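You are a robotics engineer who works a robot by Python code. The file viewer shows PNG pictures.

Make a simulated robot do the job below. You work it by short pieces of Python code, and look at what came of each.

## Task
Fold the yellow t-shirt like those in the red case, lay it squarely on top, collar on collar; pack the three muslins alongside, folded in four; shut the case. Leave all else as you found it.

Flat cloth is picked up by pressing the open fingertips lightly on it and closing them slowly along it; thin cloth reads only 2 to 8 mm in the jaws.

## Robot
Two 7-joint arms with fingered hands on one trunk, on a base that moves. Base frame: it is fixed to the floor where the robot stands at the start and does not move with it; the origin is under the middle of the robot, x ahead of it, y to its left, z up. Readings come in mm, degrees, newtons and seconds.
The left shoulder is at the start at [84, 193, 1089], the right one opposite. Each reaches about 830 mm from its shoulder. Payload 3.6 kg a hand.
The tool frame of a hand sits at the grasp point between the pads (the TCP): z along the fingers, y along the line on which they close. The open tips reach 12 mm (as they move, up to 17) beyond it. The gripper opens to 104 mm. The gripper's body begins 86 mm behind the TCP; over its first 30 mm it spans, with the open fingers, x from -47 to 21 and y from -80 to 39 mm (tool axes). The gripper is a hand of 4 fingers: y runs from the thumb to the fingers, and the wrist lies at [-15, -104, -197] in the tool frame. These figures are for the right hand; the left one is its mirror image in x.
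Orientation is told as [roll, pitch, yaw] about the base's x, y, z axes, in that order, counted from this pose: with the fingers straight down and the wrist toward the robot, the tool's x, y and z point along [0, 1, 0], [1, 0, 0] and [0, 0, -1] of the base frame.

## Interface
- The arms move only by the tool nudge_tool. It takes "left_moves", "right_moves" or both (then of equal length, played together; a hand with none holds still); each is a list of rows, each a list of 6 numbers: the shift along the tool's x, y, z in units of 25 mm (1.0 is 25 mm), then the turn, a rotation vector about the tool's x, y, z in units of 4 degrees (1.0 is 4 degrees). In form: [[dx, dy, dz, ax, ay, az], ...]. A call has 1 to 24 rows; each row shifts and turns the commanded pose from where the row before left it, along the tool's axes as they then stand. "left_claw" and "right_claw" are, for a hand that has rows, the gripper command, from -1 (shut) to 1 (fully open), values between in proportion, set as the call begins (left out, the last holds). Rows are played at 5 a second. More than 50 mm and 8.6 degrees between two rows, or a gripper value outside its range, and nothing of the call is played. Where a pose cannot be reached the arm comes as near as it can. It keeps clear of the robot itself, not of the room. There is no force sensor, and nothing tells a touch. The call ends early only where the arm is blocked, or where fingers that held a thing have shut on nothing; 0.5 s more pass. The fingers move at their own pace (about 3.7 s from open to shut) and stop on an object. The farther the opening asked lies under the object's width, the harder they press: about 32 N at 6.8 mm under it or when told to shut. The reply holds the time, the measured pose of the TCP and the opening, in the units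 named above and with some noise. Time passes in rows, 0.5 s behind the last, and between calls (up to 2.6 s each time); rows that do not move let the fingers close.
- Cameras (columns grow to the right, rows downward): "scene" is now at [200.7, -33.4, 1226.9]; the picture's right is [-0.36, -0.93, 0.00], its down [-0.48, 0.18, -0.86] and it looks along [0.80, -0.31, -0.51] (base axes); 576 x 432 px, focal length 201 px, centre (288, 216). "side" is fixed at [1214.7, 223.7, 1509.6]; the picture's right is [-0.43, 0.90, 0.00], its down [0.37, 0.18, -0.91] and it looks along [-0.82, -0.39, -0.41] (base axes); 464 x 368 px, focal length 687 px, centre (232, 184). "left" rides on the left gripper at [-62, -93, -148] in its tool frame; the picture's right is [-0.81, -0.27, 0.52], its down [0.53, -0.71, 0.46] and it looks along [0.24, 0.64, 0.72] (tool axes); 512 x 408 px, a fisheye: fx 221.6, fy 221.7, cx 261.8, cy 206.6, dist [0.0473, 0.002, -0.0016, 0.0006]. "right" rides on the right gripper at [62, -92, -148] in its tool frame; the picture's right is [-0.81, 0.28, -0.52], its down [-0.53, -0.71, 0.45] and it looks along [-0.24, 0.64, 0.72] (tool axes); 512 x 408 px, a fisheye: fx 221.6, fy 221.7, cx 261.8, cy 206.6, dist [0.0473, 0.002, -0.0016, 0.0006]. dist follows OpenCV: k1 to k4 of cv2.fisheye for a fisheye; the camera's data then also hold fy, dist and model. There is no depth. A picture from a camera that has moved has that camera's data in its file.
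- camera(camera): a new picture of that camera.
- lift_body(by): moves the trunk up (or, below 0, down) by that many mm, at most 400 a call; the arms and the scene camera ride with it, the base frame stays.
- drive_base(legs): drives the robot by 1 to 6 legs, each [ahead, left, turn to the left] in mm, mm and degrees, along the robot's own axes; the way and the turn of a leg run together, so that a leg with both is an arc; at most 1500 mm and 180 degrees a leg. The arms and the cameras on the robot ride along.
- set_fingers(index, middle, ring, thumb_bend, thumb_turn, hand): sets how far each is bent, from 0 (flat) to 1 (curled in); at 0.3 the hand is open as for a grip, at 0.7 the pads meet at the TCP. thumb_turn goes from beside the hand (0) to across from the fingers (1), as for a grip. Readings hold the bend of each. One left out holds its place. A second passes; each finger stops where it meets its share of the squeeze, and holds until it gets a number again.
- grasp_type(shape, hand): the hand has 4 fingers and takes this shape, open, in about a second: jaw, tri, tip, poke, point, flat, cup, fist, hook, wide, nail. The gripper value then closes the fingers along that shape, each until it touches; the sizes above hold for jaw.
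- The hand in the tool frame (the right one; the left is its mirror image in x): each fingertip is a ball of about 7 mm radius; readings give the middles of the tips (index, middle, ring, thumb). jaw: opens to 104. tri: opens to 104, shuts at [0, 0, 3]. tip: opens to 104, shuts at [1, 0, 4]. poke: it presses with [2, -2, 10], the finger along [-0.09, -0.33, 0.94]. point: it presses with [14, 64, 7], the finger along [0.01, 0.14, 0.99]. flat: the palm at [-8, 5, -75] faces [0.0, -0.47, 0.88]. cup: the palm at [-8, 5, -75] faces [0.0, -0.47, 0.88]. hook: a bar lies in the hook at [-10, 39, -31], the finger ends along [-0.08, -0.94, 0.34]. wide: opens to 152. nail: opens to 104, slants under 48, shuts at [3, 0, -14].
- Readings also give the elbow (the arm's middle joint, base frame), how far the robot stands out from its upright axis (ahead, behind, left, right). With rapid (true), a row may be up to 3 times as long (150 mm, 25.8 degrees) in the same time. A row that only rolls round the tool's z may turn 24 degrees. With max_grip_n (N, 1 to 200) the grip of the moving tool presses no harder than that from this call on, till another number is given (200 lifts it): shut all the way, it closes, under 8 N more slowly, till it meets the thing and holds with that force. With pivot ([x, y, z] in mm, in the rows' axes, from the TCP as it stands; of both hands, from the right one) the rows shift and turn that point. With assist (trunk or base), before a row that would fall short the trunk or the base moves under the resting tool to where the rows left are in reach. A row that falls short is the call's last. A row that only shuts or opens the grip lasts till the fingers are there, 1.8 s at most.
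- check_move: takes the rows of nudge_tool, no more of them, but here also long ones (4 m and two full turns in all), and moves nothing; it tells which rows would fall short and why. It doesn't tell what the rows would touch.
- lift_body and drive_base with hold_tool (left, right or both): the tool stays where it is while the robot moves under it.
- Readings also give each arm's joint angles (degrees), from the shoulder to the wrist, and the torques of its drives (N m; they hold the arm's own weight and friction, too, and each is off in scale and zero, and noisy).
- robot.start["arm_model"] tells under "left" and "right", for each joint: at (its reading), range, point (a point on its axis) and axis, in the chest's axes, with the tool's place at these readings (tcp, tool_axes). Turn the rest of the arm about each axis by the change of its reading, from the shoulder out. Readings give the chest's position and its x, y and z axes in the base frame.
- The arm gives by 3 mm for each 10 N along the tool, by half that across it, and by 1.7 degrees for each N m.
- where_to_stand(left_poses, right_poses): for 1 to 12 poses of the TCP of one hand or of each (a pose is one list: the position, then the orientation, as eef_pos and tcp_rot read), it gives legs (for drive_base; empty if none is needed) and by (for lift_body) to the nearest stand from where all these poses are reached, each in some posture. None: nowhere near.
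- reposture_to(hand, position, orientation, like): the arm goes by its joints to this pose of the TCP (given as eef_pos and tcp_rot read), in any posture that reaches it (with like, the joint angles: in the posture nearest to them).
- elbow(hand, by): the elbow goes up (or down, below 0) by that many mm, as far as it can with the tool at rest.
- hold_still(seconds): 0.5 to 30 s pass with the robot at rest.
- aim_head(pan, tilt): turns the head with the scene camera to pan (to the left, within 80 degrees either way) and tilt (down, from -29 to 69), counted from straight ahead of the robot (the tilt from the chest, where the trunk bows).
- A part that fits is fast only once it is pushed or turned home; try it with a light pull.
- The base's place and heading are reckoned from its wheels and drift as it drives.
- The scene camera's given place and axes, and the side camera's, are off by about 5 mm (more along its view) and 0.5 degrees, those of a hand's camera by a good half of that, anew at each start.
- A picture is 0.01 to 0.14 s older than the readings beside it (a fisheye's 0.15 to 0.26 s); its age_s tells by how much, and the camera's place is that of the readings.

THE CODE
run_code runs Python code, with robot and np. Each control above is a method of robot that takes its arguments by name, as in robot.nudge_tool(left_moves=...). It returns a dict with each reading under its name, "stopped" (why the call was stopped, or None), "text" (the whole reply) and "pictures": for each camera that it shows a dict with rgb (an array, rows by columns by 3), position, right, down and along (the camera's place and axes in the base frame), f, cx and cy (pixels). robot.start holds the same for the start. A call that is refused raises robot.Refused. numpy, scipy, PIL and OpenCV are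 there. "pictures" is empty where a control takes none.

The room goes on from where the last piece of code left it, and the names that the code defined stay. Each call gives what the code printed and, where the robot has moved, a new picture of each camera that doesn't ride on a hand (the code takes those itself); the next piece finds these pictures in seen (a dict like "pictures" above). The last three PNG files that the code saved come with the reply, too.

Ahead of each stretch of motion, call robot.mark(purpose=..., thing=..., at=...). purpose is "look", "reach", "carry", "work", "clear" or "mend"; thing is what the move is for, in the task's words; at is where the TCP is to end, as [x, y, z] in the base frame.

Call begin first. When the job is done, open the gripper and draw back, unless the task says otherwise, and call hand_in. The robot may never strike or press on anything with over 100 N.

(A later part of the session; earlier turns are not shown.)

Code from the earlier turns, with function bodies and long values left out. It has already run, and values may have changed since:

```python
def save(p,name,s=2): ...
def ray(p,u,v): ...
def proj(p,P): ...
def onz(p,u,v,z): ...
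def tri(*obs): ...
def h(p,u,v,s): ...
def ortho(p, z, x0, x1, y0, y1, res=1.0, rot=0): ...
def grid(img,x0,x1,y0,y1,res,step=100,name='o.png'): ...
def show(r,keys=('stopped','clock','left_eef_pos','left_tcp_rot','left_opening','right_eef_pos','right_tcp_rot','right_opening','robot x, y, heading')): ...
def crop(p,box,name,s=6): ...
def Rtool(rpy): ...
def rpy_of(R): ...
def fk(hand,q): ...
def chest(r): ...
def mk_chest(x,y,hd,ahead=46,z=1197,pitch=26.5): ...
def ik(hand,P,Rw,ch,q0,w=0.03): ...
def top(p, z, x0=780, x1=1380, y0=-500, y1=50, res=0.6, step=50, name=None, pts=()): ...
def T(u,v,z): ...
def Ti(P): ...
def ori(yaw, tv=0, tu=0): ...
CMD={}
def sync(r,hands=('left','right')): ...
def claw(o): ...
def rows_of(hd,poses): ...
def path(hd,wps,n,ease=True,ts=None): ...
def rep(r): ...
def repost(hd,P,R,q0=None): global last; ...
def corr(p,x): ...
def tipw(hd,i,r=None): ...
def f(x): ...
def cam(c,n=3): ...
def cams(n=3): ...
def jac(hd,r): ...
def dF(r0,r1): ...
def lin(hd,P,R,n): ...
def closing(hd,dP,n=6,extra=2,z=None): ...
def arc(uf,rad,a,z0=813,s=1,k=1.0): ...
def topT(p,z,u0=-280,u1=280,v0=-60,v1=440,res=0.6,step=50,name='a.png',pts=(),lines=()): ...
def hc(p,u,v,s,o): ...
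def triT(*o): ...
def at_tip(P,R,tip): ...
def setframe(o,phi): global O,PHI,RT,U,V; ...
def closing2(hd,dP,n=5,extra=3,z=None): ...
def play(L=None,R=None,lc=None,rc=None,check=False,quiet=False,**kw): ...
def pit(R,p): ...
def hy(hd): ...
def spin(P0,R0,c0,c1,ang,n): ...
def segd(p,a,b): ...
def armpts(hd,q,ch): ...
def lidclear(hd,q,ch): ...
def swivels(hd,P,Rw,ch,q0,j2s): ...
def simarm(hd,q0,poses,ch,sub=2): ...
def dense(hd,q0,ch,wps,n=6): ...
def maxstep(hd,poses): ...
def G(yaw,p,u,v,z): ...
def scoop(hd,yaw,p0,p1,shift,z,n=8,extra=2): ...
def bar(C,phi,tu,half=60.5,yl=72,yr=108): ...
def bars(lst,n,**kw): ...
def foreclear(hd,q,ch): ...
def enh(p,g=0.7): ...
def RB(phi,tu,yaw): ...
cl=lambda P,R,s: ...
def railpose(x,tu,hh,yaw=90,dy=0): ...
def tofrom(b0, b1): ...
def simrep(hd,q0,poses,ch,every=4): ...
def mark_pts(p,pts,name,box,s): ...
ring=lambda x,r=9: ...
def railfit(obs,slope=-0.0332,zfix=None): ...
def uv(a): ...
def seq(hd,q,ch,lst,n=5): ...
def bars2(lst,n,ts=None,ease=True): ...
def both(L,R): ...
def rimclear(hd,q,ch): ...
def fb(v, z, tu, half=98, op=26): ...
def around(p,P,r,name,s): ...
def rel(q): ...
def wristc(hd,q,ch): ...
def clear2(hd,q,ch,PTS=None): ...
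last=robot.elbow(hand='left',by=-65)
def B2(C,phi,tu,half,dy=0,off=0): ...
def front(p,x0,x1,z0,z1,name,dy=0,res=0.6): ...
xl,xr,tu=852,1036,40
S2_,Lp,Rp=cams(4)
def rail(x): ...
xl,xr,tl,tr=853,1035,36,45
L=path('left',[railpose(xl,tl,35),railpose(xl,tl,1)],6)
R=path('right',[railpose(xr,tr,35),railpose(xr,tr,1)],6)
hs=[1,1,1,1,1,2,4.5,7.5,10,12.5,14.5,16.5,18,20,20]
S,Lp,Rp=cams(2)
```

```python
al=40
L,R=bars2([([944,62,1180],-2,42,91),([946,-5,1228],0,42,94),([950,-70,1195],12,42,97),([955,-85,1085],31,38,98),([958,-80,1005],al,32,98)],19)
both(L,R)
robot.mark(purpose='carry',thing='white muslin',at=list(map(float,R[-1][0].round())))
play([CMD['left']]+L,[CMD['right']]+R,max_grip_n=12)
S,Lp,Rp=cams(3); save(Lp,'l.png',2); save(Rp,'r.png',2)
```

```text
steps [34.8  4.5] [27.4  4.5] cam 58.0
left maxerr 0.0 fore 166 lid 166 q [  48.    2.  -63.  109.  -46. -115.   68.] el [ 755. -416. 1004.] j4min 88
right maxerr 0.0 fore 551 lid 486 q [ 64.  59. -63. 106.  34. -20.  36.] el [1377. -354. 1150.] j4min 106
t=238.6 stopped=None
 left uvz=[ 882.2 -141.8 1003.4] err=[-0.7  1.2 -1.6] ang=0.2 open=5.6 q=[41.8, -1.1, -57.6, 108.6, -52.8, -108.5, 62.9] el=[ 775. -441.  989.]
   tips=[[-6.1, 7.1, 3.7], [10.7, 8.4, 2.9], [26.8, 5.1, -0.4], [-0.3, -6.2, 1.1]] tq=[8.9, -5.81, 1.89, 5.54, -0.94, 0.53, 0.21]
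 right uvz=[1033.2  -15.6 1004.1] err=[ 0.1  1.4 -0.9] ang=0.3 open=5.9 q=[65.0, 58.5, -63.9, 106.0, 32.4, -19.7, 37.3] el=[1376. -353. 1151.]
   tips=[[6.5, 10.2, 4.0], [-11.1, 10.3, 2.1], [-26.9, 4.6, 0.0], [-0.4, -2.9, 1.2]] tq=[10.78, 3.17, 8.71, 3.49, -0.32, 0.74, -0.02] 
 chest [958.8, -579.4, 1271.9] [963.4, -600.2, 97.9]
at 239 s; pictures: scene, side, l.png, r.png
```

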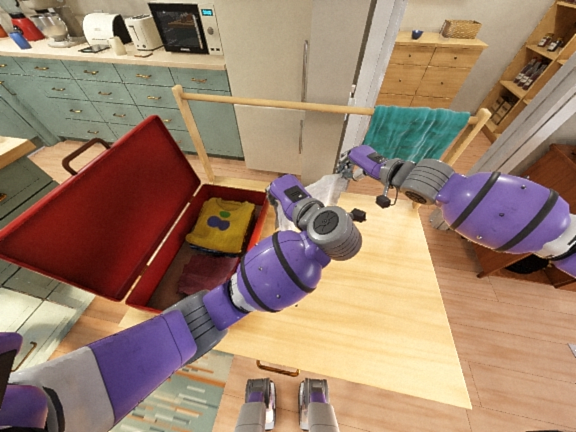

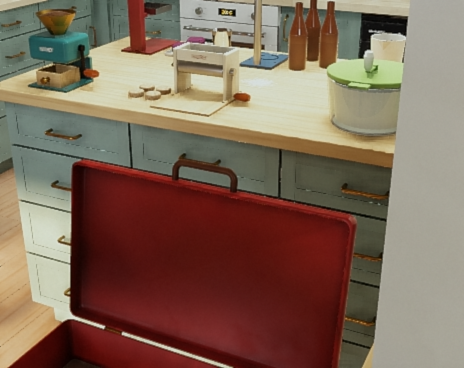

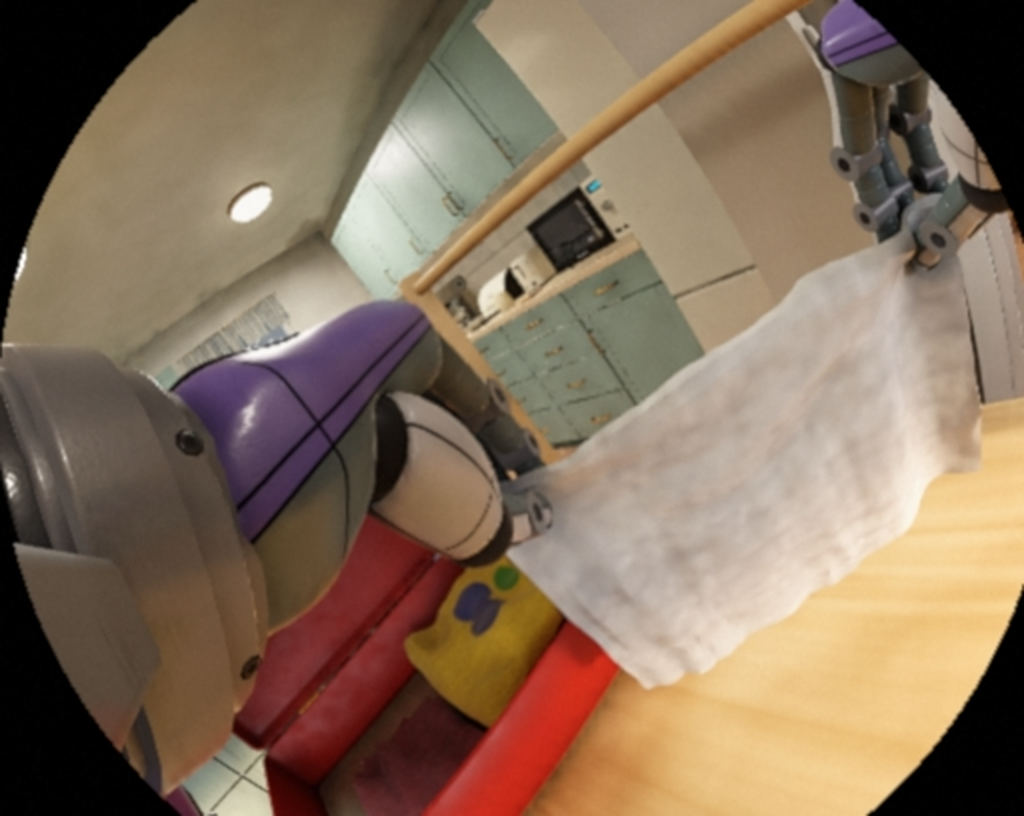

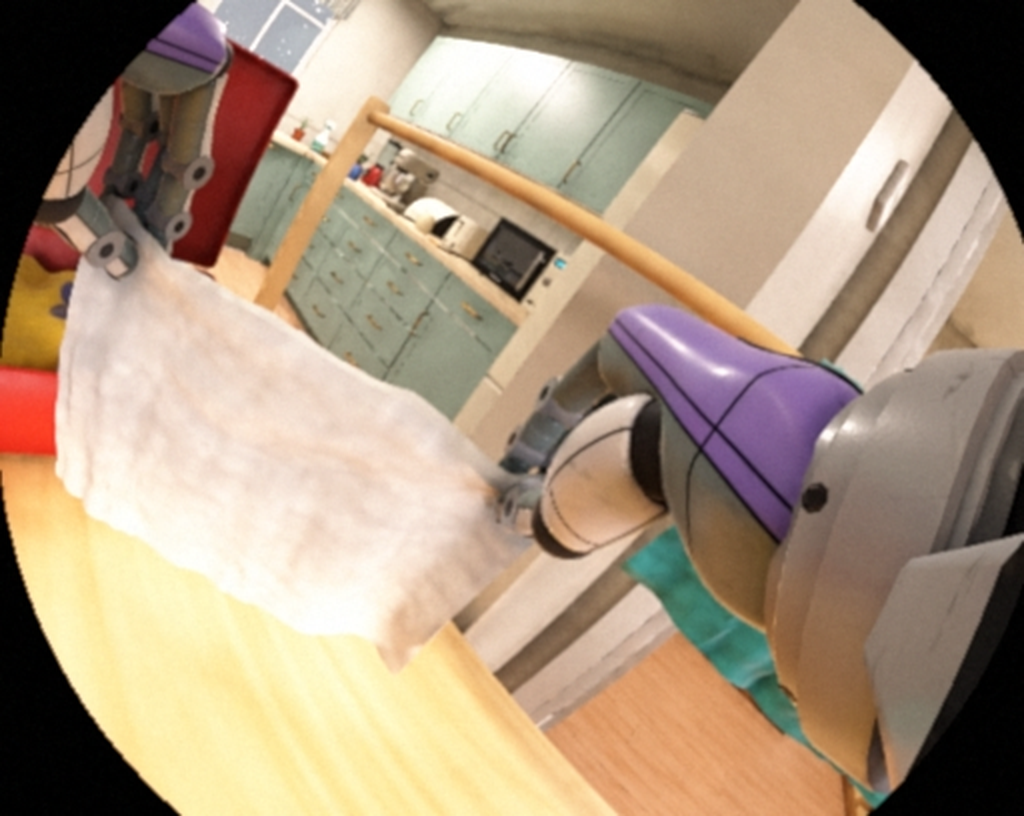

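```python
C0=(CMD['left'][0]+CMD['right'][0])/2; d=uv(al+90); o=C0*[1,1,0]
L,R=bars2([(o+d*2+[0,0,958],al,30,100),(o-d*26+[0,0,933],al,29,100),(o-d*66+[0,0,900],al,28,100),(o-d*108+[0,0,856],al,26,100),(o-d*146+[0,0,822],al,24,100)],14)
both(L,R)
robot.mark(purpose='work',thing='white muslin',at=list(map(float,R[-1][0].round())))
play(L,R)
Cn=(CMD['left'][0]+CMD['right'][0])/2; setframe(Cn[:2],al)
S,Lp,Rp=cams(5)
topT(S,805,-170,170,-60,200,0.4,20,'a.png'); save(Lp,'l.png',2); save(Rp,'r.png',2)
```

```text
steps [22.4  0.7] [22.4  0.7] cam 74.0
left maxerr 0.2 fore 250 lid 250 q [  23.   -7.  -70.   87.  -58. -103.   91.] el [ 822. -538.  962.] j4min 87
right maxerr 0.2 fore 652 lid 477 q [ 26.  62. -47. 101.  13.  -3.  40.] el [1403. -453. 1105.] j4min 100
t=242.1 stopped=None
 left uvz=[ 974.5 -255.2  820.9] err=[-0.7  0.9 -1.1] ang=0.2 open=5.6 q=[32.5, -4.1, -79.7, 86.7, -45.9, -111.1, 98.1] el=[ 803. -495.  969.]
   tips=[[-6.1, 7.1, 3.7], [10.7, 8.4, 2.9], [26.9, 3.0, -1.0], [-0.3, -6.2, 1.1]] tq=[4.59, -6.86, 1.41, 5.02, -1.07, -0.13, 0.26]
 right uvz=[1129.2 -126.6  821.4] err=[ 0.7  1.  -0.6] ang=0.4 open=5.6 q=[25.0, 61.6, -46.5, 100.2, 13.4, -2.8, 38.7] el=[1403. -454. 1103.]
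   tips=[[6.5, 10.2, 4.0], [-11.1, 10.3, 2.1], [-26.9, 4.6, 0.0], [-0.4, -2.9, 1.2]] tq=[7.17, 6.66, 6.42, 4.17, 0.01, 0.6, -0.09] 
 chest [958.9, -579.6, 1272.0] [963.4, -600.2, 97.9]
at 242 s; pictures: scene, side, a.png, l.png, r.png
```

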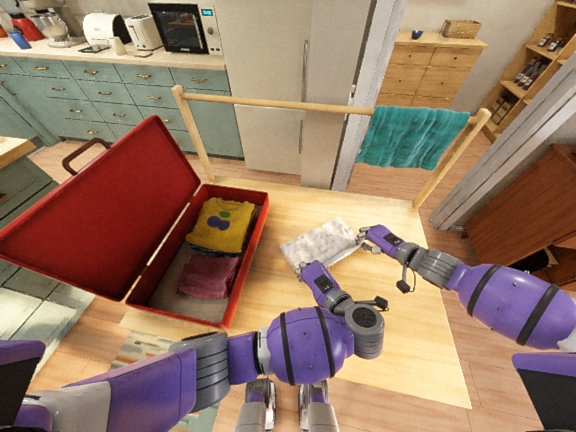

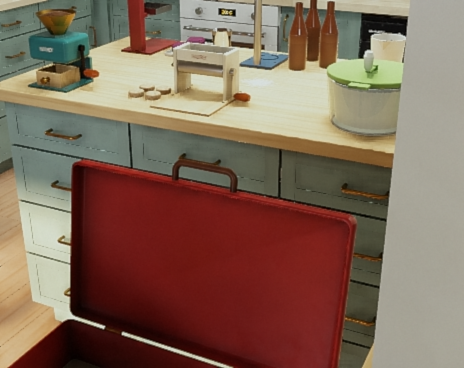

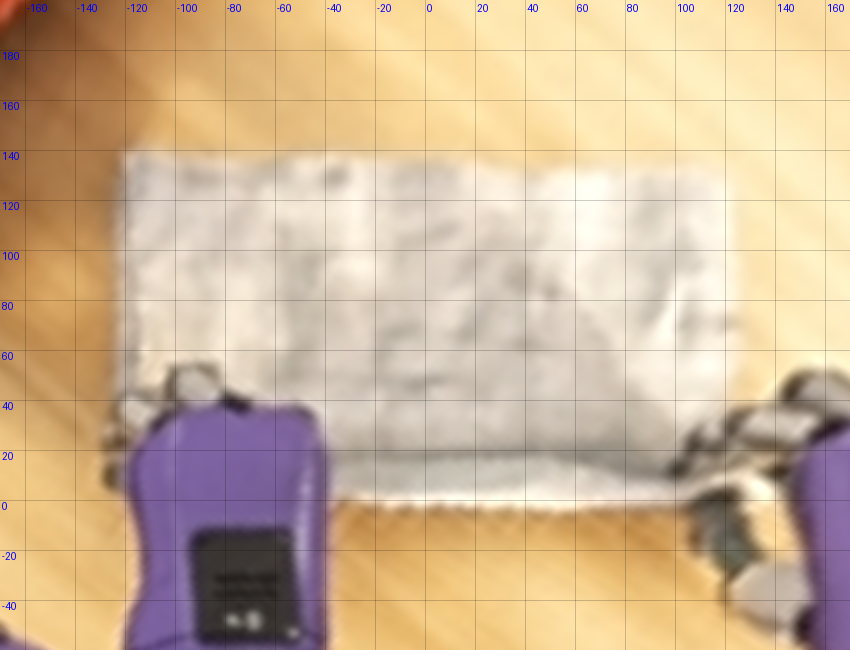

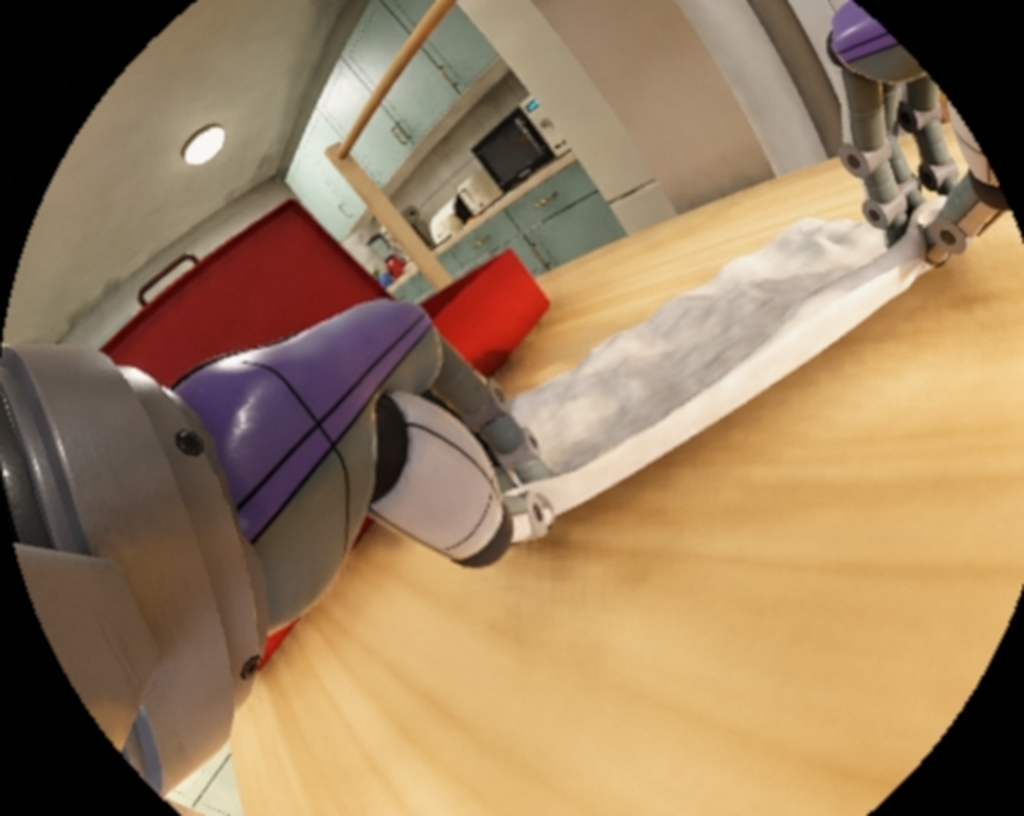

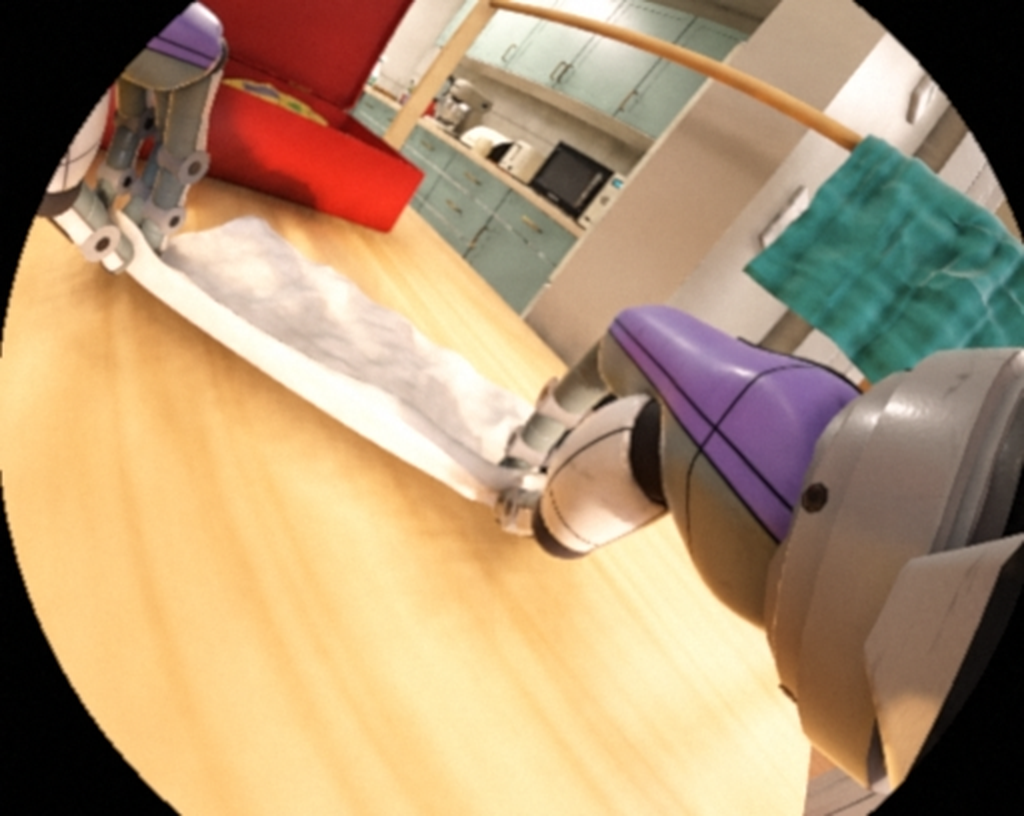

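```python
def release_swing(half):
    W=[fb(16,826,22,half),fb(0,823,18,half),fb(-12,818,12,half),fb(-16,813,8,half)]
    L=[CMD['left']]*3+path('left',[w[0] for w in W],6); R=[CMD['right']]*3+path('right',[w[1] for w in W],6)
    sv=dict(CMD); CMD['left']=L[-1];CMD['right']=R[-1]
    L2_=path('left',[(L[-1][0]+[0,0,30],ori(85,0,12)),(T(-60,20,880),ori(45,0,12)),(T(-25,90,878),ori(5,0,5))],13)
    R2_=path('right',[(R[-1][0]+[0,0,30],ori(85,0,9)),(T(90,-20,876),ori(62,0,7)),(T(66,-5,878),ori(38,0,4))],13)
    CMD.update(sv); return L+L2_,R+R2_
L,R=release_swing(101); both(L,R)
t=robot.check_move(left_moves=rows_of('left',L),right_moves=rows_of('right',R))['text']; print(t[:200])
if t.startswith('every row'):
    robot.mark(purpose='clear',thing='white muslin',at=list(map(float,R[-1][0].round())))
    play(L,R,lc=26,rc=26)
    S,Lp,Rp=cams(4)
    topT(S,805,-170,170,-80,200,0.4,20,'a.png'); topT(Lp,805,-170,170,-80,200,0.4,20,'b.png'); topT(Rp,805,-170,170,-80,200,0.4,20,'c.png')
```

```text
steps [22.9  8.4] [17.5  5.1] cam 72.0
left maxerr 0.1 fore 157 lid 157 q [ 63.  19. -71.  97.  34. -62.  18.] el [ 660. -374. 1062.] j4min 87
right maxerr 0.0 fore 603 lid 566 q [ 41.  53. -54. 124.  10. -82.  82.] el [1364. -402. 1082.] j4min 100
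every row is in reach
left fingertips at the last pose, as now bent (base frame): [[983.0, -137.0, 872.0], [971.0, -125.0, 875.0], [957.0, -117.0, 880.0], [969.0, -142.0, 876.0]]
right fingertips at t
t=247.7 stopped=None
 left uvz=[-24.7  91.2 877.2] err=[ 0.3  1.2 -0.8] ang=0.1 open=26.1 q=[63.8, 18.9, -71.5, 97.2, 34.1, -61.1, 17.9] el=[-417.  114. 1064.]
   tips=[[-5.7, 20.3, 3.5], [10.6, 19.8, 4.7], [27.3, 20.5, -1.0], [0.2, -21.0, 2.8]] tq=[11.84, -2.15, 5.94, 4.67, -0.47, 0.61, 0.27]
 right uvz=[ 67.2  -4.9 877.1] err=[ 1.2  0.1 -0.9] ang=0.2 open=26.4 q=[41.0, 52.9, -54.3, 124.2, 10.5, -80.9, 82.5] el=[ 105. -362. 1083.]
   tips=[[5.8, 20.6, 3.3], [-11.4, 19.7, 4.2], [-27.7, 19.7, -0.8], [0.5, -21.2, 3.5]] tq=[8.15, 3.93, 5.89, 4.87, -0.87, 0.38, -0.11] 
 chest [959.0, -579.7, 1271.9] [963.4, -600.2, 97.9]
at 248 s; pictures: scene, side, a.png, b.png, c.png
```

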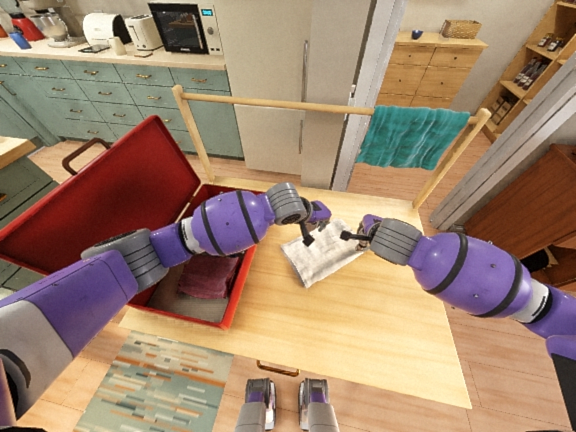

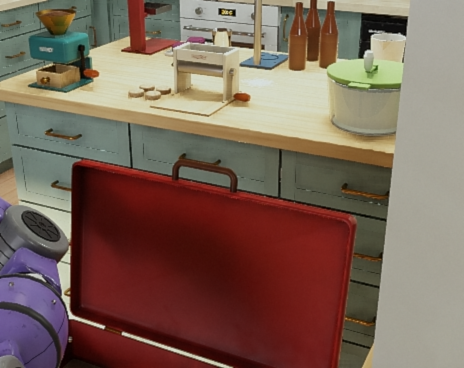

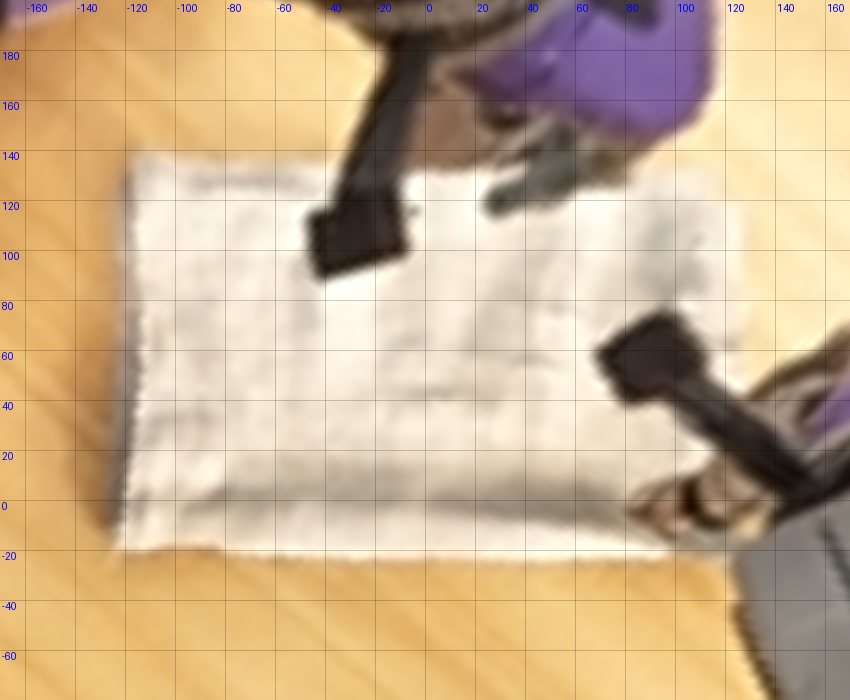

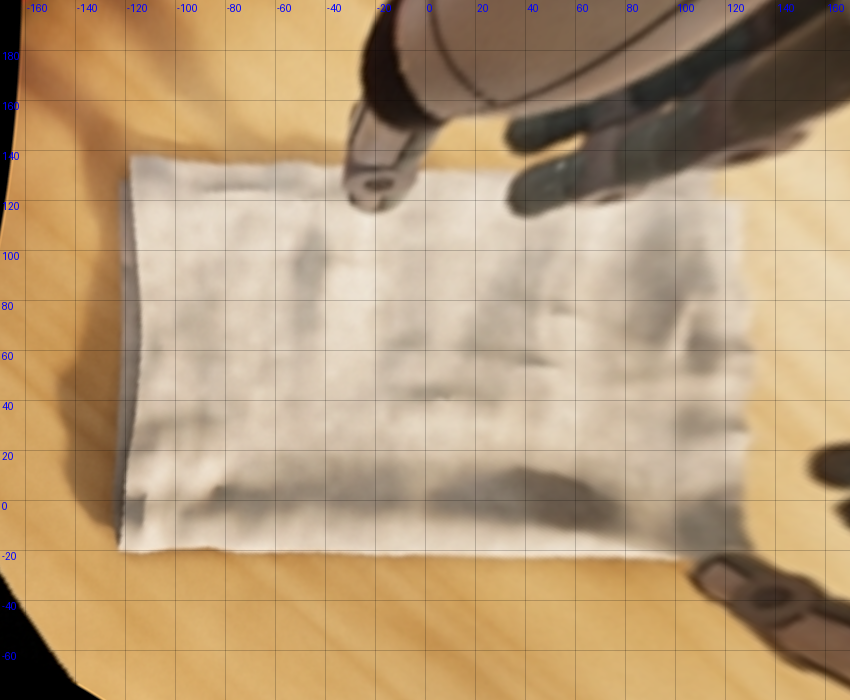

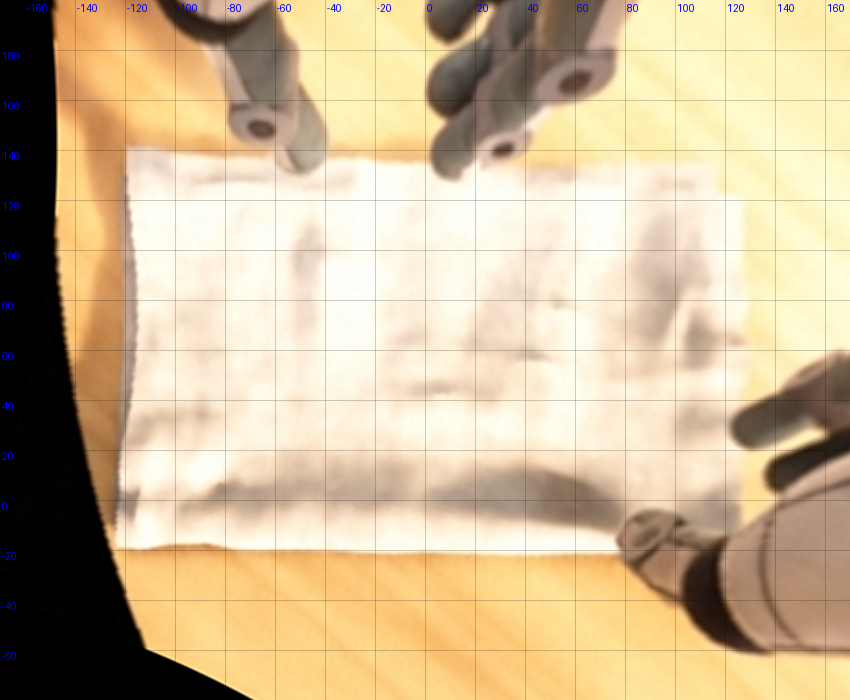

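```python
gL=(T(1,103,811),ori(-21)); gR=(T(2,-1,811),ori(21))
L=path('left',[(T(-3,104,848),ori(-17,0,1)),(gL[0]+[0,0,12],gL[1]),gL],10)
R=path('right',[(T(14,-3,848),ori(24,0,1)),(gR[0]+[0,0,12],gR[1]),gR],10)
both(L,R)
robot.mark(purpose='reach',thing='white muslin',at=list(map(float,gR[0].round())))
play(L,R,lc=42,rc=42)
Lp=cam('left',2); save(Lp,'a.png',2)
robot.mark(purpose='work',thing='white muslin',at=list(map(float,(gR[0]+[0,0,130]).round())))
play([CMD['left']]*9,[CMD['right']]*9,lc=0,rc=0,max_grip_n=14)
S,Lp,Rp=cams(2); save(Lp,'l.png',2); save(Rp,'r.png',2)
```

```text
steps [16.3  3.6] [14.   2.6] cam 52.0
left maxerr 0.0 fore 158 lid 158 q [ 68.  10. -74.  65.  73. -48. -36.] el [ 702. -348. 1075.] j4min 65
right maxerr 0.1 fore 502 lid 500 q [ 38.  34. -61. 114.  -2. -98.  96.] el [1284. -402. 1017.] j4min 114
t=250.1 stopped=None
 left uvz=[  0.9 104.1 812.5] err=[-0.1  1.1  1.5] ang=0.3 open=40.9 q=[67.4, 10.2, -73.2, 65.1, 72.0, -48.8, -36.1] el=[-368.  104. 1074.]
   tips=[[-5.5, 27.9, 3.9], [11.3, 28.0, 3.7], [27.0, 27.9, 0.2], [0.6, -29.1, 3.9]] tq=[11.49, -2.17, 4.15, 2.57, -0.18, 0.39, 0.17]
 right uvz=[  3.5   0.  813.4] err=[1.5 1.  2.4] ang=0.2 open=41.6 q=[38.3, 34.0, -60.3, 113.4, -2.1, -98.3, 95.6] el=[  43. -309. 1017.]
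   tips=[[5.9, 27.4, 4.0], [-10.3, 28.3, 4.1], [-28.4, 27.9, 0.4], [-0.3, -29.1, 2.9]] tq=[5.43, 1.31, 3.33, 3.66, 0.15, 0.2, -0.12] 
 chest [958.7, -581.0, 1272.6] [963.4, -600.2, 97.9]
t=254.4 stopped=None
 left uvz=[  1.7 103.6 813.4] err=[0.7 0.6 2.4] ang=0.3 open=0.0 q=[67.5, 10.2, -73.2, 65.5, 71.9, -48.9, -35.8] el=[-368.  104. 1074.]
   tips=[[-6.8, 2.6, 4.2], [11.0, 1.9, 4.8], [26.7, -1.1, -0.3], [-0.8, -10.8, 3.7]] tq=[11.86, -0.51, 3.41, 2.13, -0.49, 0.12, 0.19]
 right uvz=[  3.2   0.5 814. ] err=[1.2 1.5 3. ] ang=0.3 open=0.0 q=[38.3, 33.9, -60.3, 113.6, -2.2, -98.5, 95.6] el=[  43. -309. 1017.]
   tips=[[7.3, 2.1, 4.7], [-11.3, 3.4, 3.9], [-27.7, -0.3, 0.4], [0.4, -11.2, 3.9]] tq=[4.76, 1.51, 2.49, 3.54, 0.51, -0.04, -0.17] 
 chest [958.8, -580.6, 1272.3] [963.4, -600.2, 97.9]
at 254 s; pictures: scene, side, a.png, l.png, r.png
```

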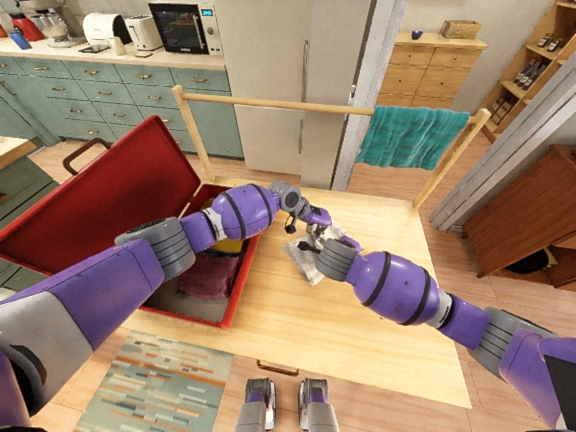

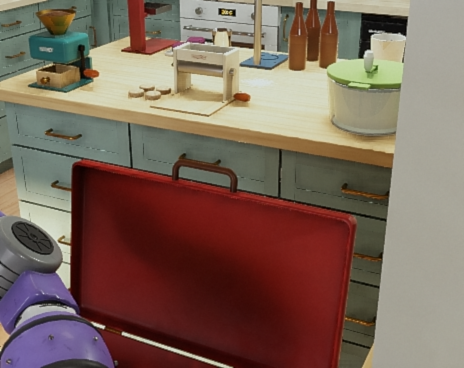

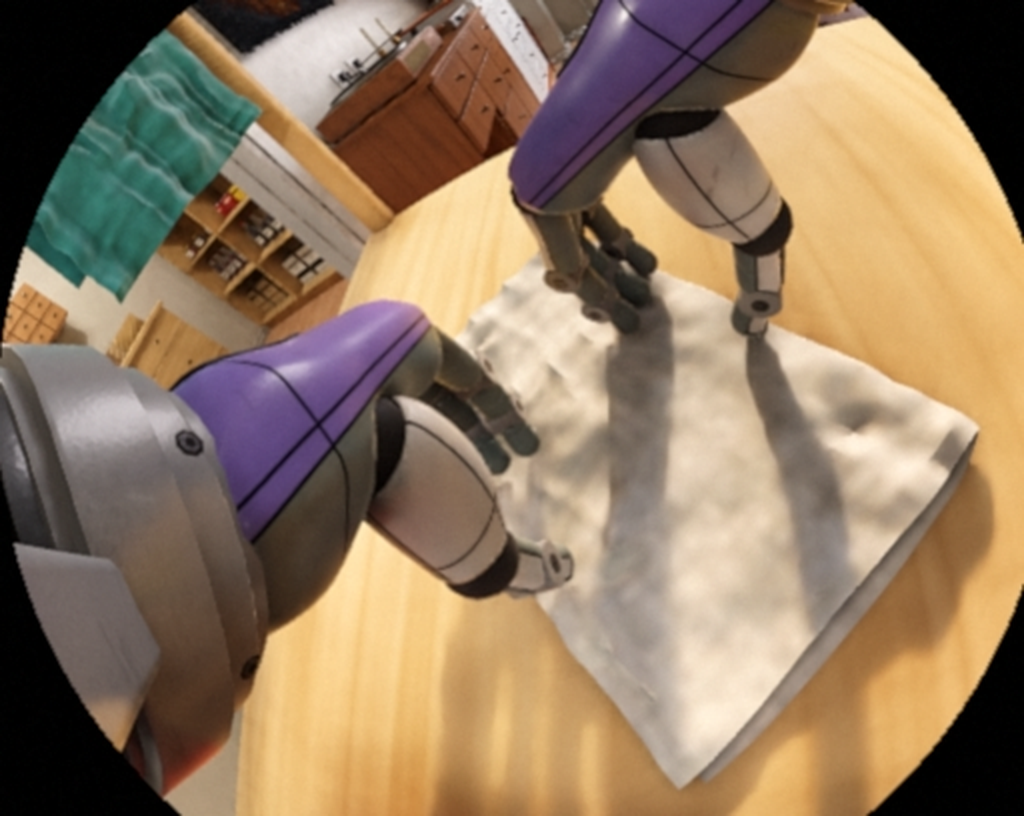

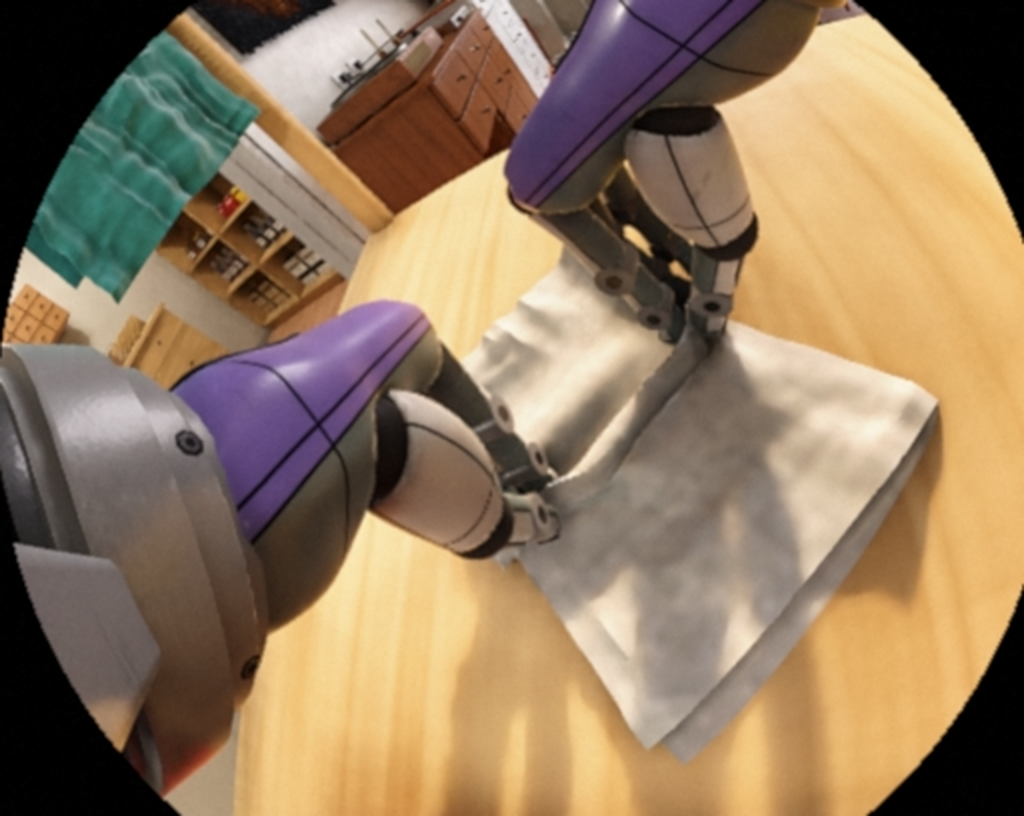

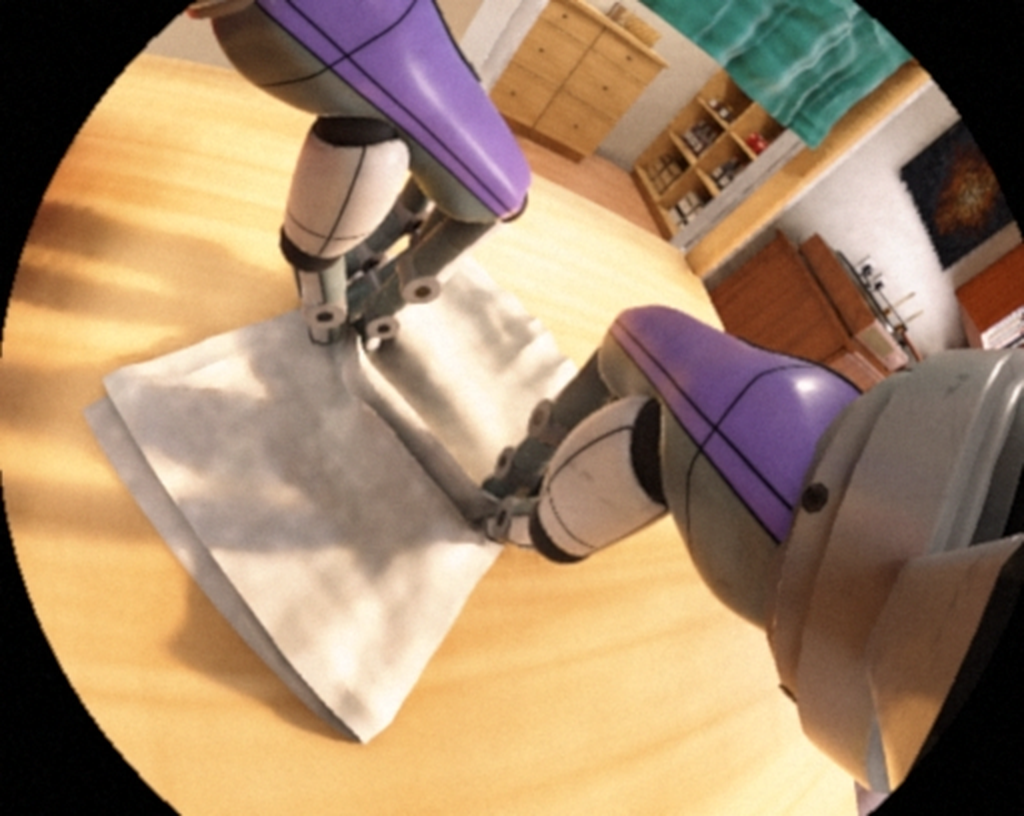

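```python
f=lambda p,u,v:Ti(onz(*h(p,u,v,2),803))[:2]
print('lower corner',f(Lp,703,781),f(Lp,687,762),'top corner',f(Lp,680,789),f(Lp,647,748),'fold corner',f(Lp,978,430),f(Lp,938,400))
S,Lp,Rp=cams(5)
topT(Lp,804,-140,140,-50,160,0.3,20,'b.png'); topT(Rp,804,-140,140,-50,160,0.3,20,'c.png'); crop(enh(Lp),(230,140,390,300),'a.png',6)
```

```text
lower corner [-119.9  129. ] [-111.6  128.6] top corner [-117.1  136.5] [-99.2 135.5] fold corner [-121.5  -17.3] [-103.6  -19.6]
at 254 s; pictures: b.png, c.png, a.png
```

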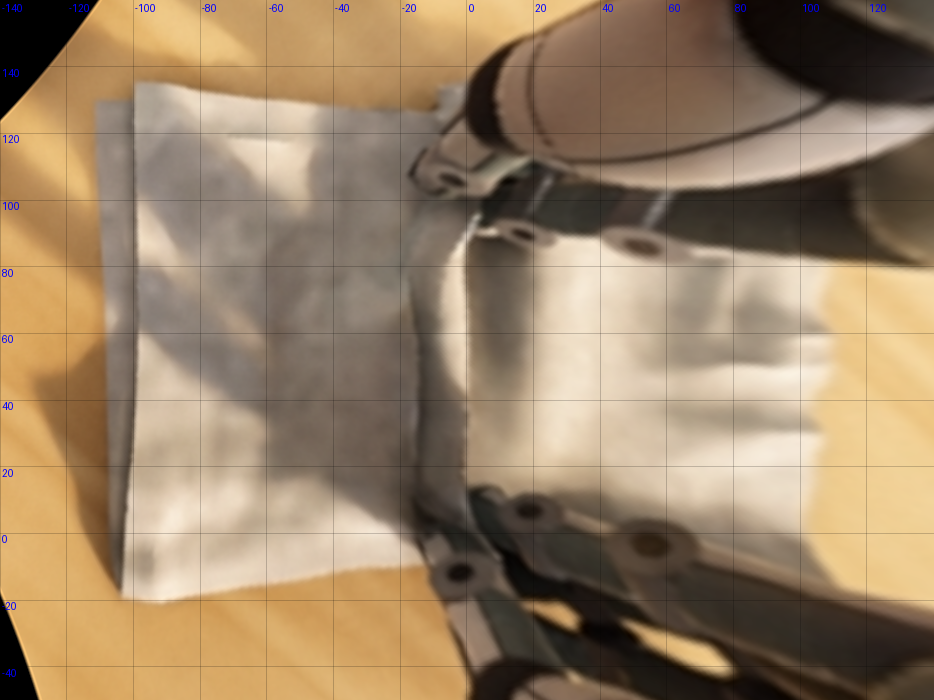

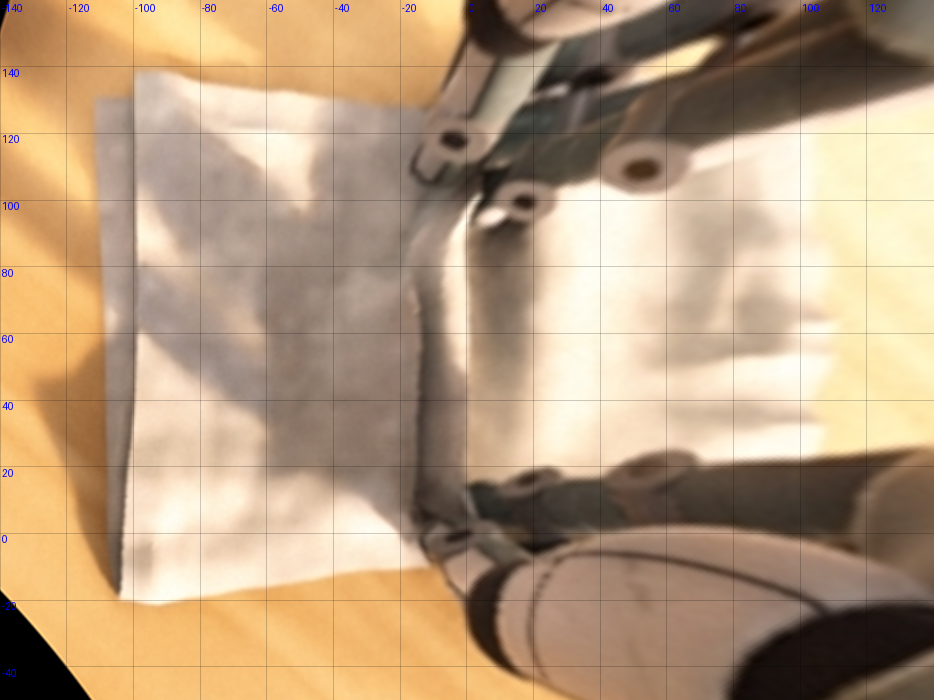

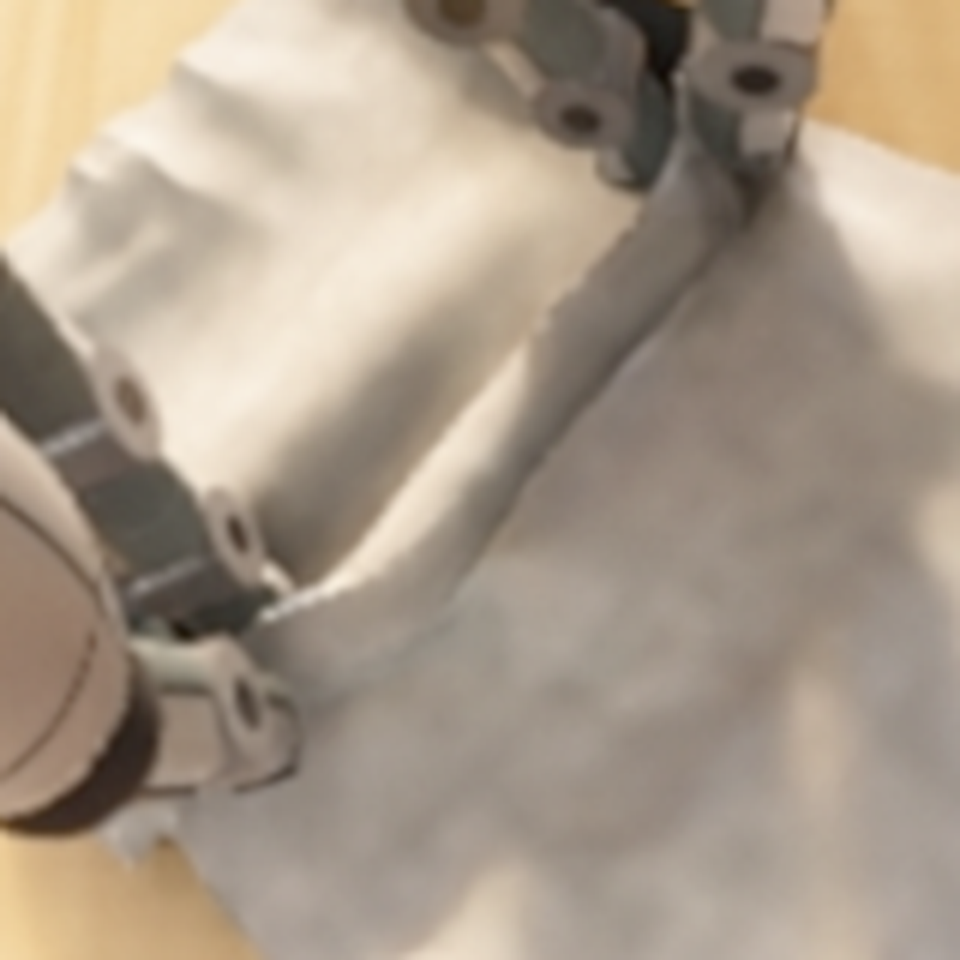

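```python
Cn=(CMD['left'][0]+CMD['right'][0])/2; ph=al-90+0.5; ch=chest(last); print(Cn)
def carry_plan(Cn,ph,half,dl):
    return [(Cn+[0,0,40],ph,0,half,dl),(Cn+[-8,3,105],ph+7,8,half,dl),(Cn+[-45,15,160],ph+24,18,half,dl),([890,-150,1005],-10,24,half,dl,2),([780,-155,1005],-4,23,half,dl,7),([690,-168,988],-3,20,half,dl,11)]
L,R=bars2(carry_plan(Cn,ph,52,21),24); both(L,R)
sm=simarm('left',last['left_joint angles'],L,ch)
for (q,e),p in list(zip(sm,L))[1::2]: print(p[0].round(),q.round(),clear2('left',q,ch),armpts('left',q,ch)[1].round())
sm=simarm('right',last['right_joint angles'],R,ch)
for (q,e),p in list(zip(sm,R))[1::3]: print(p[0].round(),q.round(),round(e,1))
```

```text
[1020.2 -151.8  811. ]
steps [28.5  6.7] [25.3  6.7] cam 53.0
left maxerr 0.1 fore 71 lid 71 q [ 38.  76. -40. 123.  32. -34.  41.] el [ 463. -577. 1187.] j4min 67
right maxerr 0.2 fore 311 lid 224 q [ 69.  -0. -77. 102.  -0. -92.  57.] el [1083. -292. 1078.] j4min 102
[ 986. -112.  835.] [ 69.  12. -73.  70.  71. -51. -32.] [200, 200, 370] [ 694. -347. 1081.]
[ 986. -112.  866.] [ 70.  15. -72.  77.  69. -52. -26.] [187, 187, 371] [ 678. -347. 1088.]
[ 978. -113.  904.] [ 70.  20. -70.  87.  64. -51. -17.] [160, 160, 363] [ 649. -356. 1092.]
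[ 958. -114.  943.] [ 68.  27. -67. 100.  52. -50.  -1.] [124, 124, 342] [ 617. -376. 1091.]
[ 921. -115.  976.] [ 63.  33. -61. 112.  37. -51.  15.] [90, 90, 317] [ 588. -406. 1084.]
[ 874. -131.  998.] [ 57.  40. -56. 123.  28. -55.  25.] [72, 72, 290] [ 558. -442. 1083.]
[ 824. -143. 1005.] [ 51.  48. -50. 129.  22. -55.  32.] [84, 82, 259] [ 532. -479. 1088.]
[ 776. -147. 1005.] [ 48.  55. -47. 129.  24. -52.  36.] [106, 88, 223] [ 508. -507. 1107.]
[ 732. -151. 1005.] [ 44.  62. -43. 129.  25. -48.  39.] [129, 87, 189] [ 490. -532. 1129.]
[ 694. -156. 1002.] [ 42.  68. -41. 127.  28. -43.  40.] [152, 83, 156] [ 476. -552. 1153.]
[ 662. -161.  995.] [ 40.  73. -40. 125.  31. -38.  41.] [173, 77, 128] [ 467. -567. 1173.]
[ 638. -165.  988.] [ 38.  76. -40. 123.  32. -34.  41.] [187, 70, 107] [ 463. -577. 1187.]
[1054. -191.  835.] [  39.   35.  -59.  117.   -0. -102.   94.] 0.0
[1053. -189.  884.] [  43.   36.  -60.  125.   -1. -109.   90.] 0.0
[1042. -172.  943.] [  51.   37.  -64.  131.   -3. -111.   80.] 0.0
[ 998. -159.  988.] [  58.   35.  -69.  134.   -5. -106.   70.] 0.0
[ 927. -159. 1005.] [  63.   27.  -73.  131.   -6. -101.   63.] 0.0
[ 857. -159. 1005.] [ 66.  17. -75. 122.  -4. -98.  60.] 0.0
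[ 798. -161. 1002.] [ 68.   9. -76. 112.  -1. -95.  58.] 0.0
[ 753. -168.  991.] [ 69.   2. -77. 104.  -1. -93.  58.] 0.0
at 254 s; pictures: none, as the robot has not moved
```

```python
pl=carry_plan(Cn,ph,52,21)
L,R=bars2(pl[:3],11); both(L,R)
play(L,R)
S,Lp,Rp=cams(4); crop(enh(Lp),(235,125,455,345),'a.png',5); crop(enh(Rp),(80,135,300,355),'b.png',5); crop(S,(230,150,400,300),'c.png',6)
```

```text
steps [20.4  5.3] [20.   5.3] cam 54.0
left maxerr 0.1 fore 95 lid 95 q [ 63.  32. -62. 110.  39. -51.  12.] el [ 593. -402. 1083.] j4min 67
right maxerr 0.1 fore 505 lid 493 q [  55.   37.  -67.  133.   -5. -108.   74.] el [1285. -340. 1064.] j4min 115
t=257.3 stopped=None
 left uvz=[-45.  140.1 970.1] err=[-0.1  1.4 -0.9] ang=0.3 open=0.0 q=[62.8, 32.2, -61.4, 110.5, 39.0, -51.1, 12.2] el=[-487.  134. 1082.]
   tips=[[-6.8, 2.6, 4.2], [11.0, 1.9, 4.8], [26.7, -1.1, -0.3], [-1.4, -10.2, 4.2]] tq=[13.02, 1.16, 6.73, 3.38, -0.7, 0.56, 0.15]
 right uvz=[  0.   45.2 971.1] err=[1.8 1.1 0.1] ang=0.2 open=0.0 q=[55.3, 36.6, -66.7, 132.6, -5.0, -107.7, 73.7] el=[  85. -262. 1064.]
   tips=[[7.3, 2.1, 4.7], [-11.7, 1.0, 4.2], [-27.7, -0.3, 0.4], [-0.3, -9.6, 2.9]] tq=[9.17, 0.97, 5.23, 4.22, -1.09, -0.17, -0.1] 
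 chest [959.1, -579.5, 1272.1] [963.4, -600.2, 97.9]
at 258 s; pictures: scene, side, a.png, b.png, c.png
```

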